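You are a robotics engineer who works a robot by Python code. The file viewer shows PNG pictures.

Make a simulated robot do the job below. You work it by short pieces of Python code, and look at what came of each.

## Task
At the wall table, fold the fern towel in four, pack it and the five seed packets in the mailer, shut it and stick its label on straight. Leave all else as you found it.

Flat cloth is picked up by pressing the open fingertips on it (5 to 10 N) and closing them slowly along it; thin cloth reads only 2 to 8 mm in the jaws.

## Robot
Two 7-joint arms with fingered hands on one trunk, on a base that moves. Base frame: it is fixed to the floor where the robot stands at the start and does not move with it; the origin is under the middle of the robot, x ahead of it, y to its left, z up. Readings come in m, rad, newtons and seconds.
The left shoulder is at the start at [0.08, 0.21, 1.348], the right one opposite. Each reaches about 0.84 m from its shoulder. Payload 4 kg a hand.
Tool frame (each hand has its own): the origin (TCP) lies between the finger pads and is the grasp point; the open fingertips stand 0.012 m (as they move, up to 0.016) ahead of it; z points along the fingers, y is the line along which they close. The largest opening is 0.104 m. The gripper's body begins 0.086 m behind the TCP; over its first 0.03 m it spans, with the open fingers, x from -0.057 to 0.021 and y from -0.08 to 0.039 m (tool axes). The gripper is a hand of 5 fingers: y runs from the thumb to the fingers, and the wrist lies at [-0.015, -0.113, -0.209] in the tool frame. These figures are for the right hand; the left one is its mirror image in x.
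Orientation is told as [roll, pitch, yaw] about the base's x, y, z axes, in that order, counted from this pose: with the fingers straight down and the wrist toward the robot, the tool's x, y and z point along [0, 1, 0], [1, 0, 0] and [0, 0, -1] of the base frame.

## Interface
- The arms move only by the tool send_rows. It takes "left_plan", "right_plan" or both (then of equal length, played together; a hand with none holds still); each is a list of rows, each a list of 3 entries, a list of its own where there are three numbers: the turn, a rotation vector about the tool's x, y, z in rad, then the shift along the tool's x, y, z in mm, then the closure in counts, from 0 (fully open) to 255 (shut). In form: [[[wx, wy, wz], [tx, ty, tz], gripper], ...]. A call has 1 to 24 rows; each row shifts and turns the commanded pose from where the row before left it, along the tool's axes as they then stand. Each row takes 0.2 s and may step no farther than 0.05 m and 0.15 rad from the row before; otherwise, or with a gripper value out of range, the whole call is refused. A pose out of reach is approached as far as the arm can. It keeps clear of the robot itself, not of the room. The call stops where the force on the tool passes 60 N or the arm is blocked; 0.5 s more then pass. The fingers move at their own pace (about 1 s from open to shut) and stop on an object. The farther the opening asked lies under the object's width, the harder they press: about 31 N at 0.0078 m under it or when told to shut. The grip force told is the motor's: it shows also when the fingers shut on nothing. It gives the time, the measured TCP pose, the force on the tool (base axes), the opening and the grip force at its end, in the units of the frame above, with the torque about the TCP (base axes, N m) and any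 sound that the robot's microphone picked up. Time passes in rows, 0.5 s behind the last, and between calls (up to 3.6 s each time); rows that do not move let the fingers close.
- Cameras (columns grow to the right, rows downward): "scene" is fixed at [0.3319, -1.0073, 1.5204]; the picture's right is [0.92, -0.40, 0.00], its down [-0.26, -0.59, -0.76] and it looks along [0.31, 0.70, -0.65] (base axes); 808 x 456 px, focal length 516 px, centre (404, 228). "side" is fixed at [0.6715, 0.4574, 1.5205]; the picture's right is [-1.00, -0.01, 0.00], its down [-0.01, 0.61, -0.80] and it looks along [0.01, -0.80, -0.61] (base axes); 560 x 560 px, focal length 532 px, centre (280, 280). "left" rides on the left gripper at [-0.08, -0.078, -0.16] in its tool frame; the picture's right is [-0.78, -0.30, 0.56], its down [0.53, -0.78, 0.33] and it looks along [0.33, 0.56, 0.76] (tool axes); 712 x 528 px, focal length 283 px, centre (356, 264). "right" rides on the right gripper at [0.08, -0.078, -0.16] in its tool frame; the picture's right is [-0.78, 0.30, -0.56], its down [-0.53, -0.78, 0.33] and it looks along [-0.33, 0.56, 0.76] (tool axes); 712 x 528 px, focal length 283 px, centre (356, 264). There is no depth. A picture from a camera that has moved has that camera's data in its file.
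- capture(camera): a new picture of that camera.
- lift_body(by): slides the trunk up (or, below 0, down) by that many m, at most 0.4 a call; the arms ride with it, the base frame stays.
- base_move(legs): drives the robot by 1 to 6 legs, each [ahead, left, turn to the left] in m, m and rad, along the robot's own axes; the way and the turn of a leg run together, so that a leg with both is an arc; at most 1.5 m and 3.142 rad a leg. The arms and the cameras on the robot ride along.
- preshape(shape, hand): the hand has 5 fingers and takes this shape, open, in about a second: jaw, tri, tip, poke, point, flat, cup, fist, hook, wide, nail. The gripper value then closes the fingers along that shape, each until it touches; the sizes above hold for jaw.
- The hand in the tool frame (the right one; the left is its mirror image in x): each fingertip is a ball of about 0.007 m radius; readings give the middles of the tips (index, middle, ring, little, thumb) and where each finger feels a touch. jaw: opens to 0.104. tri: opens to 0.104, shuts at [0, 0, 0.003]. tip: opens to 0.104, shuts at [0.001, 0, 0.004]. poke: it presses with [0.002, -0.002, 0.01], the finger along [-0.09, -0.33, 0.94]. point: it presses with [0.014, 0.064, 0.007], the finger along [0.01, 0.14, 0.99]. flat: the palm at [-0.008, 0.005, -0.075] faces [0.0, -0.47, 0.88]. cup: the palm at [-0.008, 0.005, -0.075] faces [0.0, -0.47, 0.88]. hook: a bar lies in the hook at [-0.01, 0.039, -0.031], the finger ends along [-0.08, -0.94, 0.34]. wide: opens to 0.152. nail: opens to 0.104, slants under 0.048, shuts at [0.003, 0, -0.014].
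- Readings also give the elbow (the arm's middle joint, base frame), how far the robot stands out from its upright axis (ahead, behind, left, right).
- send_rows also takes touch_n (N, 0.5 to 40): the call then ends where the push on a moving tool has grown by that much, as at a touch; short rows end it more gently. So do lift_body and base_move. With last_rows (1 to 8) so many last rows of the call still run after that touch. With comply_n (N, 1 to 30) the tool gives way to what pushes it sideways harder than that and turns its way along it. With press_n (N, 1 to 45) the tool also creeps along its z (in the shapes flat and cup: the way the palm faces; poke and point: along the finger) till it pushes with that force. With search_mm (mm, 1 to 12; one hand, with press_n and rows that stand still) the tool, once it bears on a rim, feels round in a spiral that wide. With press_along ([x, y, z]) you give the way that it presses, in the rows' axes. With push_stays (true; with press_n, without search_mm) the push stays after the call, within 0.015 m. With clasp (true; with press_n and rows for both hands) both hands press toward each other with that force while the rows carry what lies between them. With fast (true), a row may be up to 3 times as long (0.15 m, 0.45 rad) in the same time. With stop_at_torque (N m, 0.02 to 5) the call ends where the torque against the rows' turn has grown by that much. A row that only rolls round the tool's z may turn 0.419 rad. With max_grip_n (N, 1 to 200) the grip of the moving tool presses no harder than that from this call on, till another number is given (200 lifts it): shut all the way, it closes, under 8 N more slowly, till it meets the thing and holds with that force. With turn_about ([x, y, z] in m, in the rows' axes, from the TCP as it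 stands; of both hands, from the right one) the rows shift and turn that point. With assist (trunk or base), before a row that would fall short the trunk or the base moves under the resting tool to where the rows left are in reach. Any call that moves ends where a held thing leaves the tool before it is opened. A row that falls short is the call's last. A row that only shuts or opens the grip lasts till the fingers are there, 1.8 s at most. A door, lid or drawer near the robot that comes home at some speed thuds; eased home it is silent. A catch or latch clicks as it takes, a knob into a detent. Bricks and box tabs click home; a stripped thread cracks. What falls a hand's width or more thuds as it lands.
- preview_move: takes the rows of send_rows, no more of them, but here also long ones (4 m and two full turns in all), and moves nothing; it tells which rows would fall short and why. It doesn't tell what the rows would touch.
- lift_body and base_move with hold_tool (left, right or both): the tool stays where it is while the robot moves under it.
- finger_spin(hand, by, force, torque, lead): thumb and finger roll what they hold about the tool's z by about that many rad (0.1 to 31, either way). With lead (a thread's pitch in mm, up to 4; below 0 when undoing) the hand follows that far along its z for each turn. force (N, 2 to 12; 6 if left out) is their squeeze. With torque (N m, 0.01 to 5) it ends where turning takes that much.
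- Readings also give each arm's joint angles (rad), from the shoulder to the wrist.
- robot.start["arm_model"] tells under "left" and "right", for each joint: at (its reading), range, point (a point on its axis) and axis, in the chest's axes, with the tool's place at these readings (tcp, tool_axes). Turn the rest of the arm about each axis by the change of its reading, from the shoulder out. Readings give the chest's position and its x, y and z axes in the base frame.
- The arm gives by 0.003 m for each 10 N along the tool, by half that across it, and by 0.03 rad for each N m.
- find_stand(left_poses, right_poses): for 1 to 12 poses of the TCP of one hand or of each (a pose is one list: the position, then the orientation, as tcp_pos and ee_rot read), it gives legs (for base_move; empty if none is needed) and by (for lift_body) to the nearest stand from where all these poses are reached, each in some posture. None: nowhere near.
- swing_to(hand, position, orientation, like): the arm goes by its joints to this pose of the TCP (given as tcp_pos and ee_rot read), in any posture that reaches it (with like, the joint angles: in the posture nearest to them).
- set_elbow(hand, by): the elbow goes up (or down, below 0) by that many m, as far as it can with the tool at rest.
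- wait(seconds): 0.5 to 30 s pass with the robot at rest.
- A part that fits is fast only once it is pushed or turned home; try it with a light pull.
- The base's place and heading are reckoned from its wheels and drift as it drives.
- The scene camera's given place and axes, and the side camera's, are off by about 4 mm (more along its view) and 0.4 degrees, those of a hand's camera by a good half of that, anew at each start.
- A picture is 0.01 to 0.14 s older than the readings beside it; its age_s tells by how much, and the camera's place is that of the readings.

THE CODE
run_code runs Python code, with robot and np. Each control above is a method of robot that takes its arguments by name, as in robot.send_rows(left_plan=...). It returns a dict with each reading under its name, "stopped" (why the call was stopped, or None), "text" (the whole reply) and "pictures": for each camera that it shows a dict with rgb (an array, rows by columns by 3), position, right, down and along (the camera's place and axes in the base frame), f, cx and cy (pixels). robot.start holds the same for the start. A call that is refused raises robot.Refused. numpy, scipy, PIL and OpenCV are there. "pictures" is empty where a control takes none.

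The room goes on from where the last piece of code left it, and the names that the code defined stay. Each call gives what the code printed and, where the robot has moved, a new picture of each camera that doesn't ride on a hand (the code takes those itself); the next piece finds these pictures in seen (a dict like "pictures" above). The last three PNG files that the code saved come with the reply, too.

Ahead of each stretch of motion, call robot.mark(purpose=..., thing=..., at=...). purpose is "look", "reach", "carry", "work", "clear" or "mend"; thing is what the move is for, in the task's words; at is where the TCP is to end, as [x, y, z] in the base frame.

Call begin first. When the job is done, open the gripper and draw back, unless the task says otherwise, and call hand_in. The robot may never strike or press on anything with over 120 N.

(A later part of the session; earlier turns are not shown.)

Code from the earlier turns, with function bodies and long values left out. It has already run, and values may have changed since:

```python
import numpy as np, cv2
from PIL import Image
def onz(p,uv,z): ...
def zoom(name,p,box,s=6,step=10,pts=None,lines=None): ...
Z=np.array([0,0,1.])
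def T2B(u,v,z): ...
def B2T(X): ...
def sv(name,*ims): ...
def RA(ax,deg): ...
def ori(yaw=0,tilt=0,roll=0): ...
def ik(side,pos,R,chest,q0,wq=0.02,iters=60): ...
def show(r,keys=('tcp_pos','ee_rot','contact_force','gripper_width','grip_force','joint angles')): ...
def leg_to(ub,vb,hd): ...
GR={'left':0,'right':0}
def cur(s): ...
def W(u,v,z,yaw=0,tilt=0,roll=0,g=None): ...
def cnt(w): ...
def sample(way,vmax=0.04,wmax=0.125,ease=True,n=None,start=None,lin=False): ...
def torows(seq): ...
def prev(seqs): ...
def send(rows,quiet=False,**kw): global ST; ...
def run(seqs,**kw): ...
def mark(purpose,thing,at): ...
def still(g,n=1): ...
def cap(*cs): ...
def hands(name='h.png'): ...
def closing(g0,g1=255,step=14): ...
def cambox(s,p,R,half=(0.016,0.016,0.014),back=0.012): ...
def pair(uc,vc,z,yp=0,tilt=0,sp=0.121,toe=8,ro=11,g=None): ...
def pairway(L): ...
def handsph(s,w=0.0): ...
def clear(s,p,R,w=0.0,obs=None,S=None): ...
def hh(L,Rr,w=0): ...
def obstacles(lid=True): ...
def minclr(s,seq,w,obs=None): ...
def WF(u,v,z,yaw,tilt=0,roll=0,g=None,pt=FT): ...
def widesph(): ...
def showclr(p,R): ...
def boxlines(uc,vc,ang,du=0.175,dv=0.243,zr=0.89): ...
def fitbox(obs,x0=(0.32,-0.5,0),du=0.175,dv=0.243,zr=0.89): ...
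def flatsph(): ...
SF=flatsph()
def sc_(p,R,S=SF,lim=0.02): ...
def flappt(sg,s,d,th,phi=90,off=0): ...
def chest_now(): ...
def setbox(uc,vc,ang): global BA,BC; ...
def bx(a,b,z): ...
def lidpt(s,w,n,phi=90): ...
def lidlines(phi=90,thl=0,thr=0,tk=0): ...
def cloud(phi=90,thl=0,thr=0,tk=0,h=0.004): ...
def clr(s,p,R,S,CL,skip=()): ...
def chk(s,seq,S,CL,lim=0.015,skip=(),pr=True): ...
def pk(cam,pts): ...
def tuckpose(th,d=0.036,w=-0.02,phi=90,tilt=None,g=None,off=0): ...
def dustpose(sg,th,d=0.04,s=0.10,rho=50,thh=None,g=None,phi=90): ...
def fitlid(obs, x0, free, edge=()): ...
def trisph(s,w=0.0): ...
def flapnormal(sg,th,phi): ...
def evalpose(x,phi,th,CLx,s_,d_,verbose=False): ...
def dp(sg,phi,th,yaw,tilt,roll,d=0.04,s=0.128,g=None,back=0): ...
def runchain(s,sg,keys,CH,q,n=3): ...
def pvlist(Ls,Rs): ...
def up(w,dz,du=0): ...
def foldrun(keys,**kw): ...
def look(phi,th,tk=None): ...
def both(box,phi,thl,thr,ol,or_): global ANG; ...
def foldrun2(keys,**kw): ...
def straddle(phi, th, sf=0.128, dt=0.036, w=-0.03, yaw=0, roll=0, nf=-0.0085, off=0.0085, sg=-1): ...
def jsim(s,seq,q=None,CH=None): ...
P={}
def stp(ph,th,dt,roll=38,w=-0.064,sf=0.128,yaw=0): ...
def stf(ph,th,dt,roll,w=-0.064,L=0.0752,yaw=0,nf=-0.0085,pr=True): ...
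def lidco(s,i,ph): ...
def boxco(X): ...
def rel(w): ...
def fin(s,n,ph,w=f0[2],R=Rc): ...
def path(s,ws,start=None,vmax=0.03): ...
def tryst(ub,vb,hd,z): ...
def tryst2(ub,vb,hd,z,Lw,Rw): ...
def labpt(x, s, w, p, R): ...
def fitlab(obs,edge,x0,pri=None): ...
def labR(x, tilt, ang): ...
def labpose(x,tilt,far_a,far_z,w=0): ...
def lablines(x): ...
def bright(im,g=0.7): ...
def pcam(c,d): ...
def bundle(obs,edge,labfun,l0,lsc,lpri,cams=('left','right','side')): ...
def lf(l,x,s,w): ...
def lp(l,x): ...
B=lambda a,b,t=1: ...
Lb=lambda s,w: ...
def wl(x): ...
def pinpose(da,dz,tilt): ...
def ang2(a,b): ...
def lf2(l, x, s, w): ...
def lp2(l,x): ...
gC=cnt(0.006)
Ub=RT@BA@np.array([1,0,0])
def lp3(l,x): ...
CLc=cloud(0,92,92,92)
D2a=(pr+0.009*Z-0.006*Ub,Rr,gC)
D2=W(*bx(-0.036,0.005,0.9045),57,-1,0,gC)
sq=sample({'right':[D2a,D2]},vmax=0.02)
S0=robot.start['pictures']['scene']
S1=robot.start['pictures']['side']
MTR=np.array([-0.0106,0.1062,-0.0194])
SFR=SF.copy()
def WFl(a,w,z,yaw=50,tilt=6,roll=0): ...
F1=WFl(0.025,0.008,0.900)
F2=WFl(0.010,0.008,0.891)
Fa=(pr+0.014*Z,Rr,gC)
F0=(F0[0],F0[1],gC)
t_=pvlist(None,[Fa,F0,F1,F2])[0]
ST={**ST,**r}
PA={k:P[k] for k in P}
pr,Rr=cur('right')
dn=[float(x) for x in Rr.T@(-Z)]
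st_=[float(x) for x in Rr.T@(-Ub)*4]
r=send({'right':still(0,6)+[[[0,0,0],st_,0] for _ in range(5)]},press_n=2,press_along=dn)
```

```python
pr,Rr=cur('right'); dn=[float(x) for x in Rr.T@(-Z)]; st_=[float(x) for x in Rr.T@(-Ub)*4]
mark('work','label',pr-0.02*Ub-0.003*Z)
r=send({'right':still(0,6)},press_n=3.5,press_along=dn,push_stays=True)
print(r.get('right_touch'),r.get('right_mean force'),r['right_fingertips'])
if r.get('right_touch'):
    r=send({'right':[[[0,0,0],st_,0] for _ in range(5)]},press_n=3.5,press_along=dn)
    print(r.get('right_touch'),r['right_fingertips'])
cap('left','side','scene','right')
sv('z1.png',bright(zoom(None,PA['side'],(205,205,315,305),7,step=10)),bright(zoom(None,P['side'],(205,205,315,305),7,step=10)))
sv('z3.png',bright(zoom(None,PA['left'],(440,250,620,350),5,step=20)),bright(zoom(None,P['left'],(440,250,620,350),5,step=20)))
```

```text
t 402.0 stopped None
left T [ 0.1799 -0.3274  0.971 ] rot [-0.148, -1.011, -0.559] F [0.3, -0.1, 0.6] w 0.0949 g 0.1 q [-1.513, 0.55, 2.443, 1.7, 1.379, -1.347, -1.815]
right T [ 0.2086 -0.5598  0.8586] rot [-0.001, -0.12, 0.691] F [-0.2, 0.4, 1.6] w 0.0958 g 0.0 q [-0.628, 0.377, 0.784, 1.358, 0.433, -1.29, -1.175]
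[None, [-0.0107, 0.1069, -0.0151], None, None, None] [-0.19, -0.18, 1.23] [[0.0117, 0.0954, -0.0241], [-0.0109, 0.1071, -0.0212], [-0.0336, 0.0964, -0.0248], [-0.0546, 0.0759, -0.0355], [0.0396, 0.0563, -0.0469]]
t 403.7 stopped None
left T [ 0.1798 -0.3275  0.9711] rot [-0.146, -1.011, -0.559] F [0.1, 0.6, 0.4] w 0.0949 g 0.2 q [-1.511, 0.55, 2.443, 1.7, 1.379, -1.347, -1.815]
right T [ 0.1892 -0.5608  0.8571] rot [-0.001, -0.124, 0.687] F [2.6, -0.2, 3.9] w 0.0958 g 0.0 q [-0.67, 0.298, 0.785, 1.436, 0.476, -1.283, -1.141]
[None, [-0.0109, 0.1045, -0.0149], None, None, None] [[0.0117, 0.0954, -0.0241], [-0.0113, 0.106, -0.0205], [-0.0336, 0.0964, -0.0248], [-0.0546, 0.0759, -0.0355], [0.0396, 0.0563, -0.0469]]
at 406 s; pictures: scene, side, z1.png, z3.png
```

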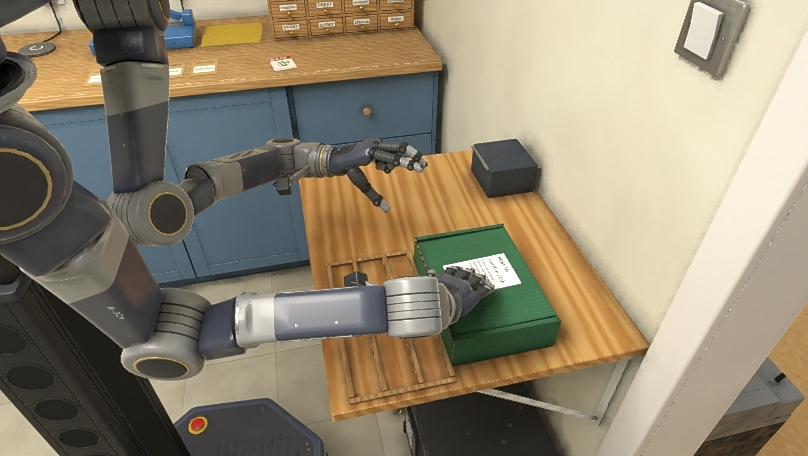

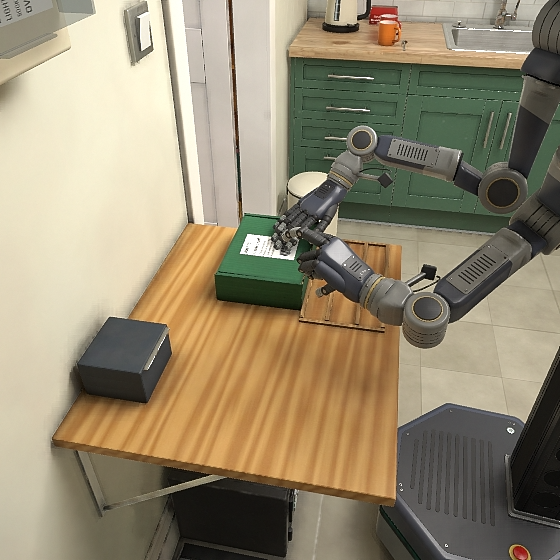

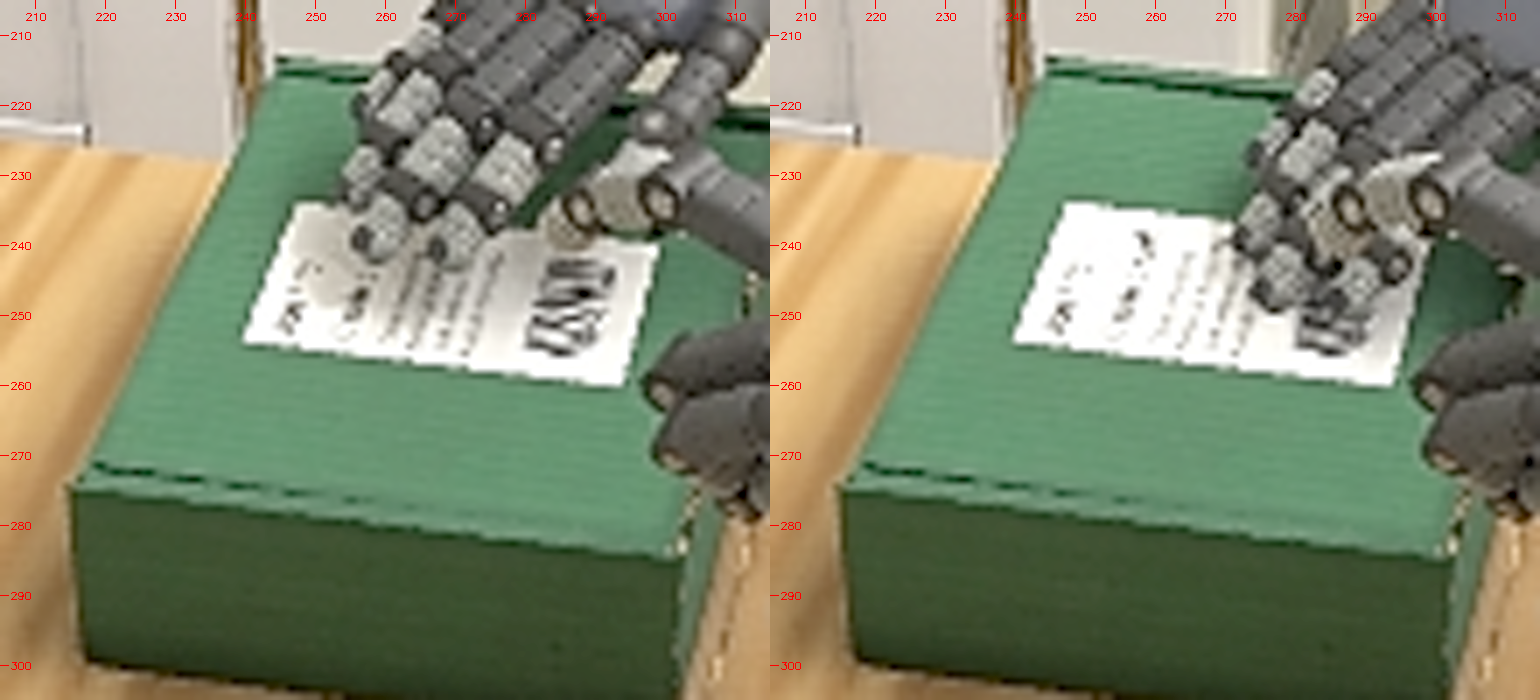

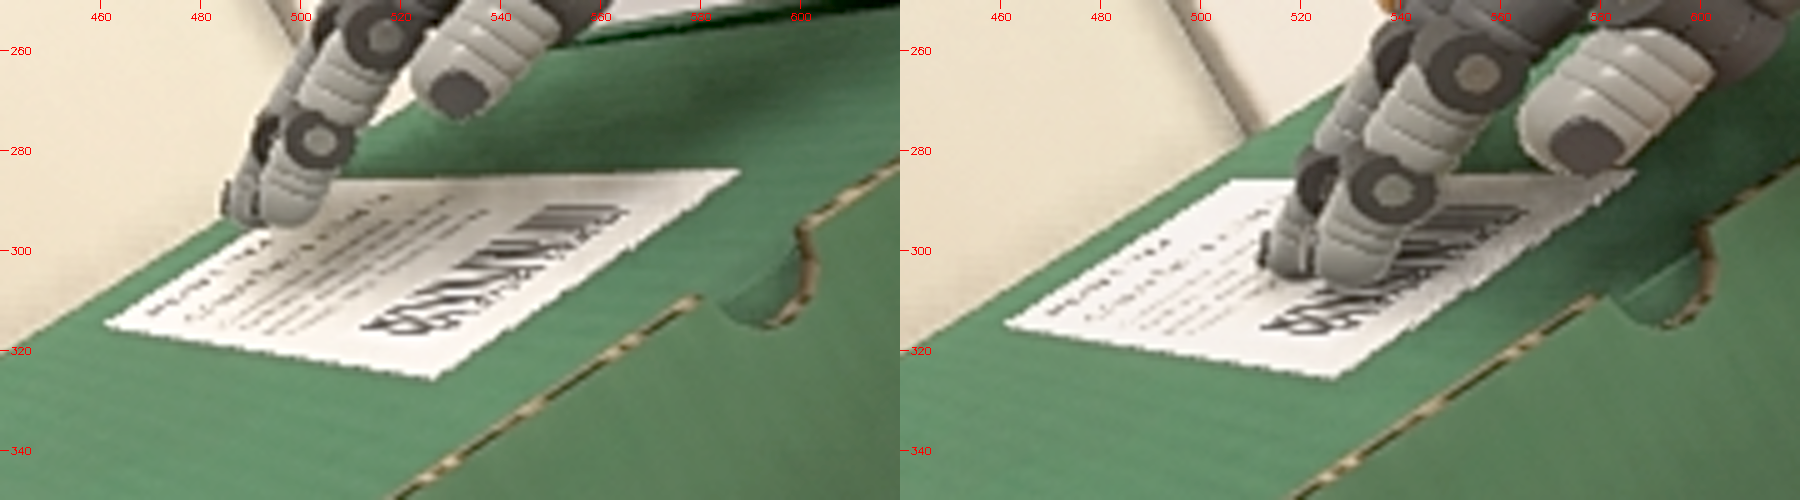

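```python
pr,Rr=cur('right')
Z1=(pr+0.03*Z-0.004*Ub,Rr,0); Z2=W(0.12,-0.64,0.985,40,14,0,0)
sq=sample({'right':[Z1,Z2]},vmax=0.03)
t_=prev(sq); assert t_.startswith('every row')
print([min(v[0] for v in clr('right',a[0],a[1],SFR,CLc).values()) for a in sq['right']],min(hh(cur('left'),a,0.1) for a in sq['right']))
mark('clear','mailer',Z2[0])
r=run(sq)
cap('left','side','scene','right')
sv('z1.png',bright(zoom(None,P['right'],(0,0,712,528),2,step=40)))
sv('z2.png',bright(zoom(None,P['scene'],(400,215,580,375),6,step=10)))
sv('z3.png',bright(zoom(None,P['left'],(390,200,712,470),4,step=20)))
```

```text
preview 8 rows: every row is in reach
[-0.005, 0.008, 0.032, 0.054, 0.076, 0.096, 0.113, 0.126, 0.132] 0.17
t 409.9 stopped None
left T [ 0.1802 -0.3292  0.9713] rot [-0.145, -1.009, -0.559] F [0.1, 0.6, 0.6] w 0.0949 g 0.0 q [-1.511, 0.548, 2.443, 1.7, 1.379, -1.347, -1.815]
right T [ 0.1222 -0.6388  0.9853] rot [-0.005, -0.234, 0.52] F [-0.1, 0.2, 0.1] w 0.0958 g 0.1 q [-0.571, 0.133, 0.88, 1.991, 0.66, -1.595, -0.93]
at 412 s; pictures: scene, side, z1.png, z2.png, z3.png
```

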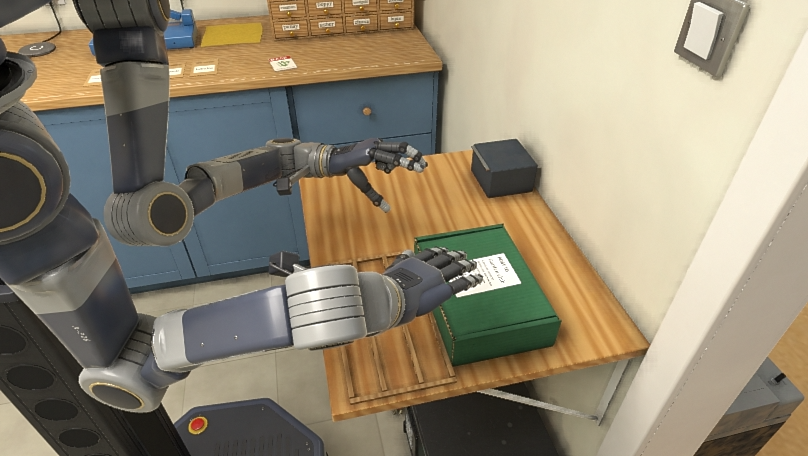

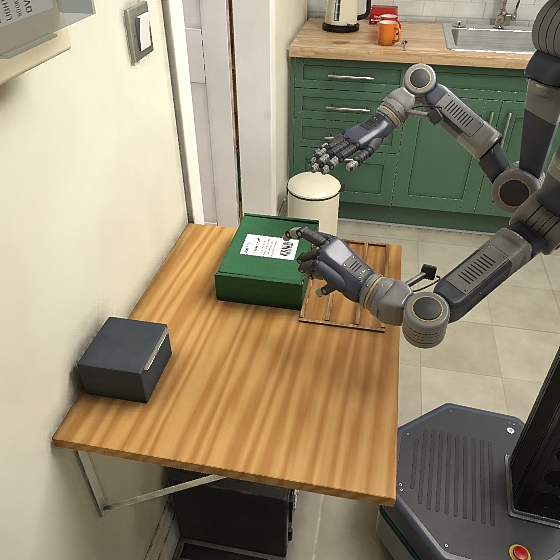

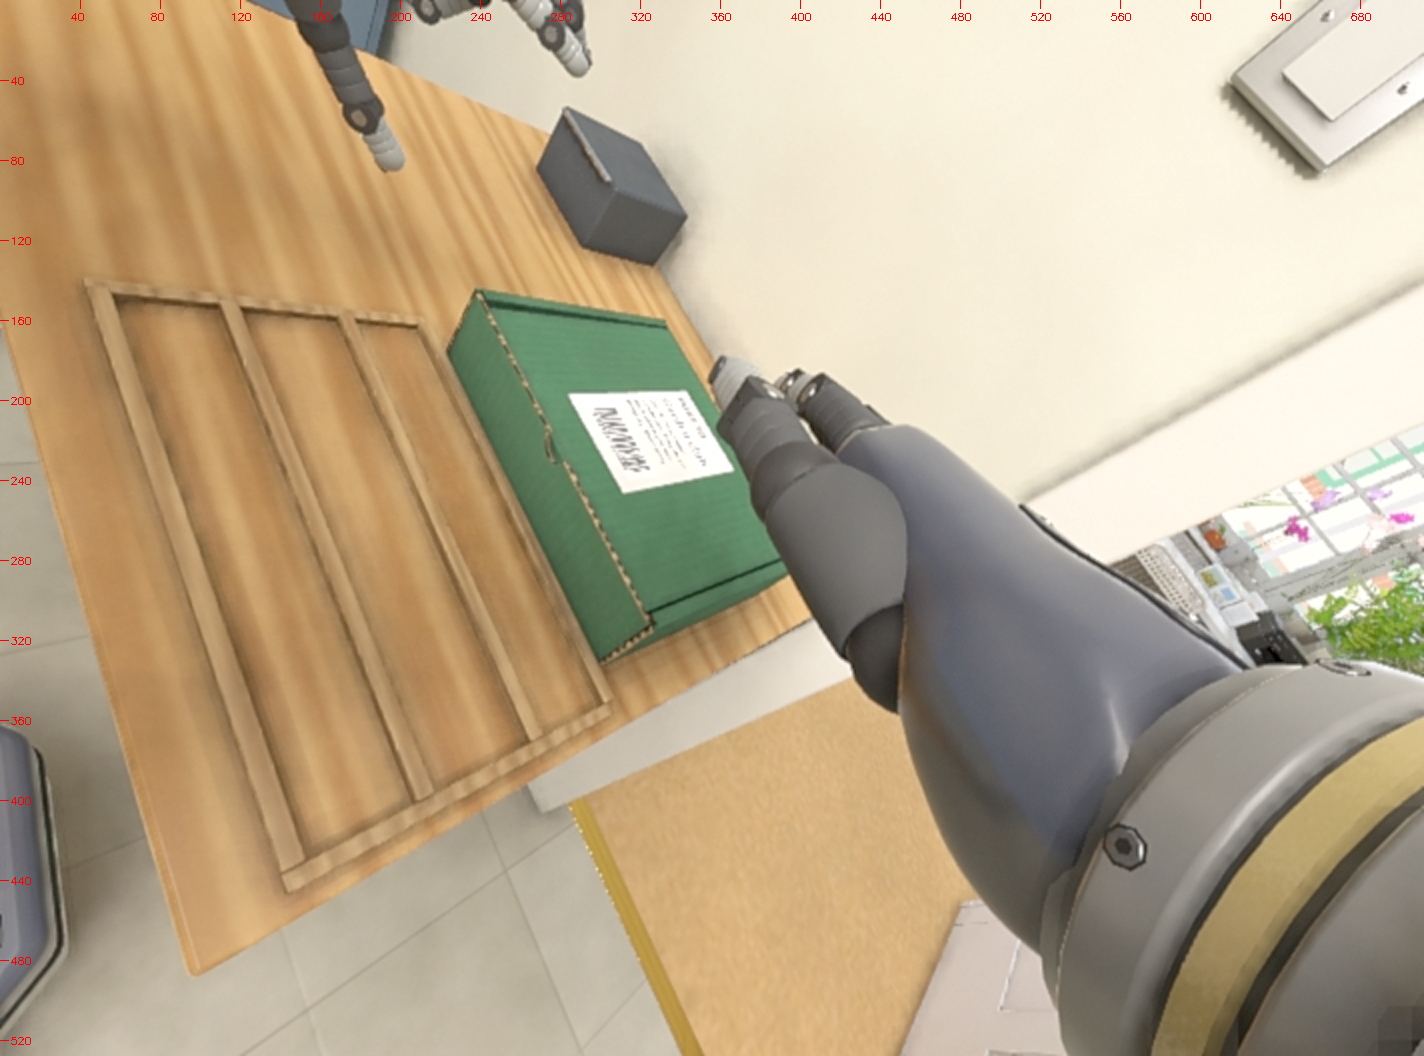

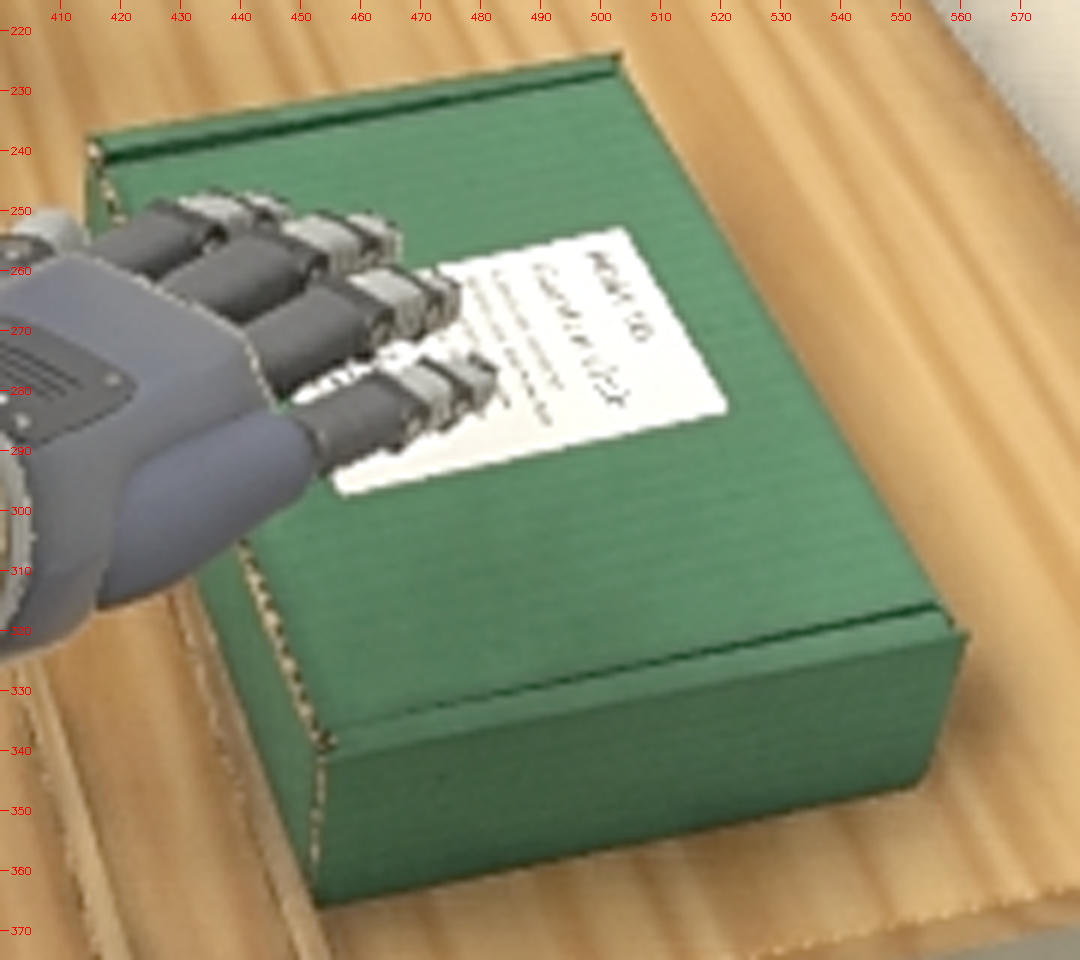

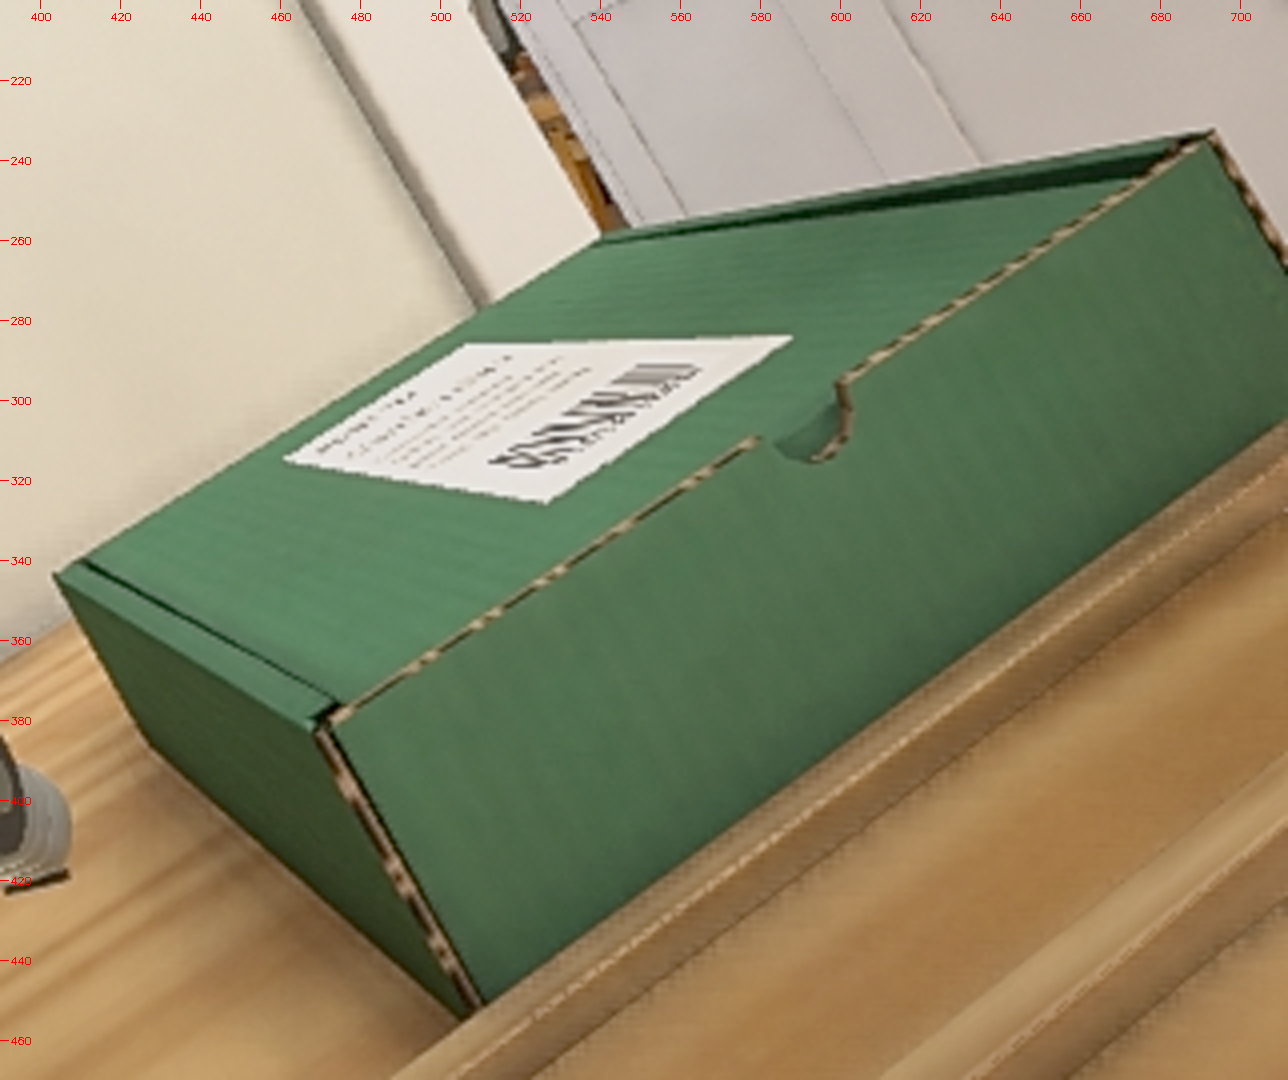

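```python
def dirdeg(c,a,b,za,zb):
    e=B2T(onz(P[c],b,zb))-B2T(onz(P[c],a,za)); return round(float(np.degrees(np.arctan2(e[1],e[0]))),2),round(float(np.hypot(*e[:2])),4)
print('scene label side',dirdeg('scene',(456.8,297.5),(521.3,283.5),0.8835,0.8865),'box side',dirdeg('scene',(454,342),(561.3,320.7),0.888,0.888))
print('scene label far',dirdeg('scene',(521.3,283.5),(504,252.7),0.8865,0.8865),'box back',dirdeg('scene',(561.3,320.7),(503.5,223.5),0.888,0.888))
print('left label near',dirdeg('left',(588.3,284),(526.7,325.7),0.8835,0.8835),'box front',dirdeg('left',(693.5,232),(467.5,383),0.887,0.887))
for s,S in (('left',trisph('left',0.1)),('right',SFR)): print(s,min(v[0] for v in clr(s,*cur(s),S,CLc).values()))
S0=robot.start['pictures']
Image.fromarray(np.vstack([S0['scene']['rgb'],P['scene']['rgb']])).save('z1.png')
sv('z2.png',S0['side']['rgb'],P['side']['rgb'])
```

```text
scene label side (1.29, 0.1147) box side (0.17, 0.176)
scene label far (89.92, 0.0784) box back (89.78, 0.2448)
left label near (91.8, 0.0791) box front (90.17, 0.251)
left 0.068
right 0.131
at 412 s; pictures: z1.png, z2.png
```

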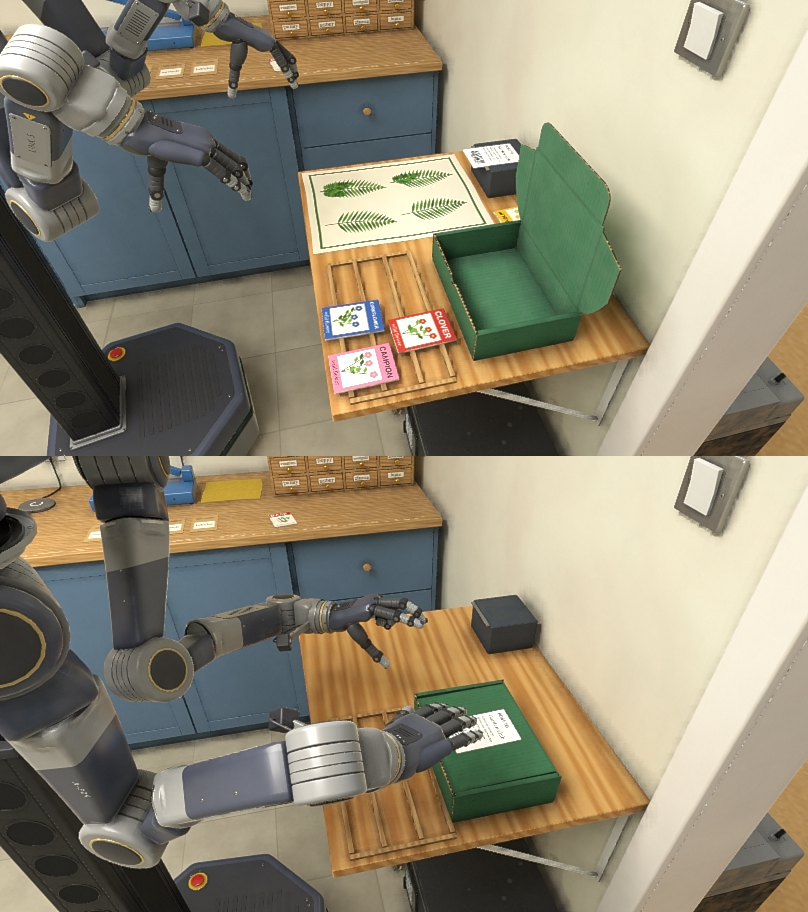

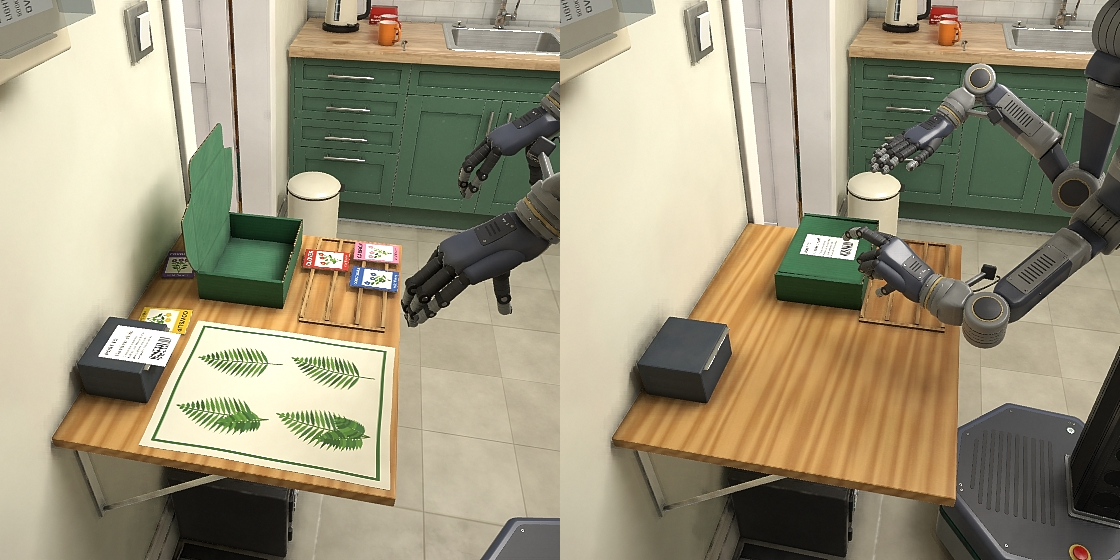

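Request:
hand_in()

```text
Handed in.
```

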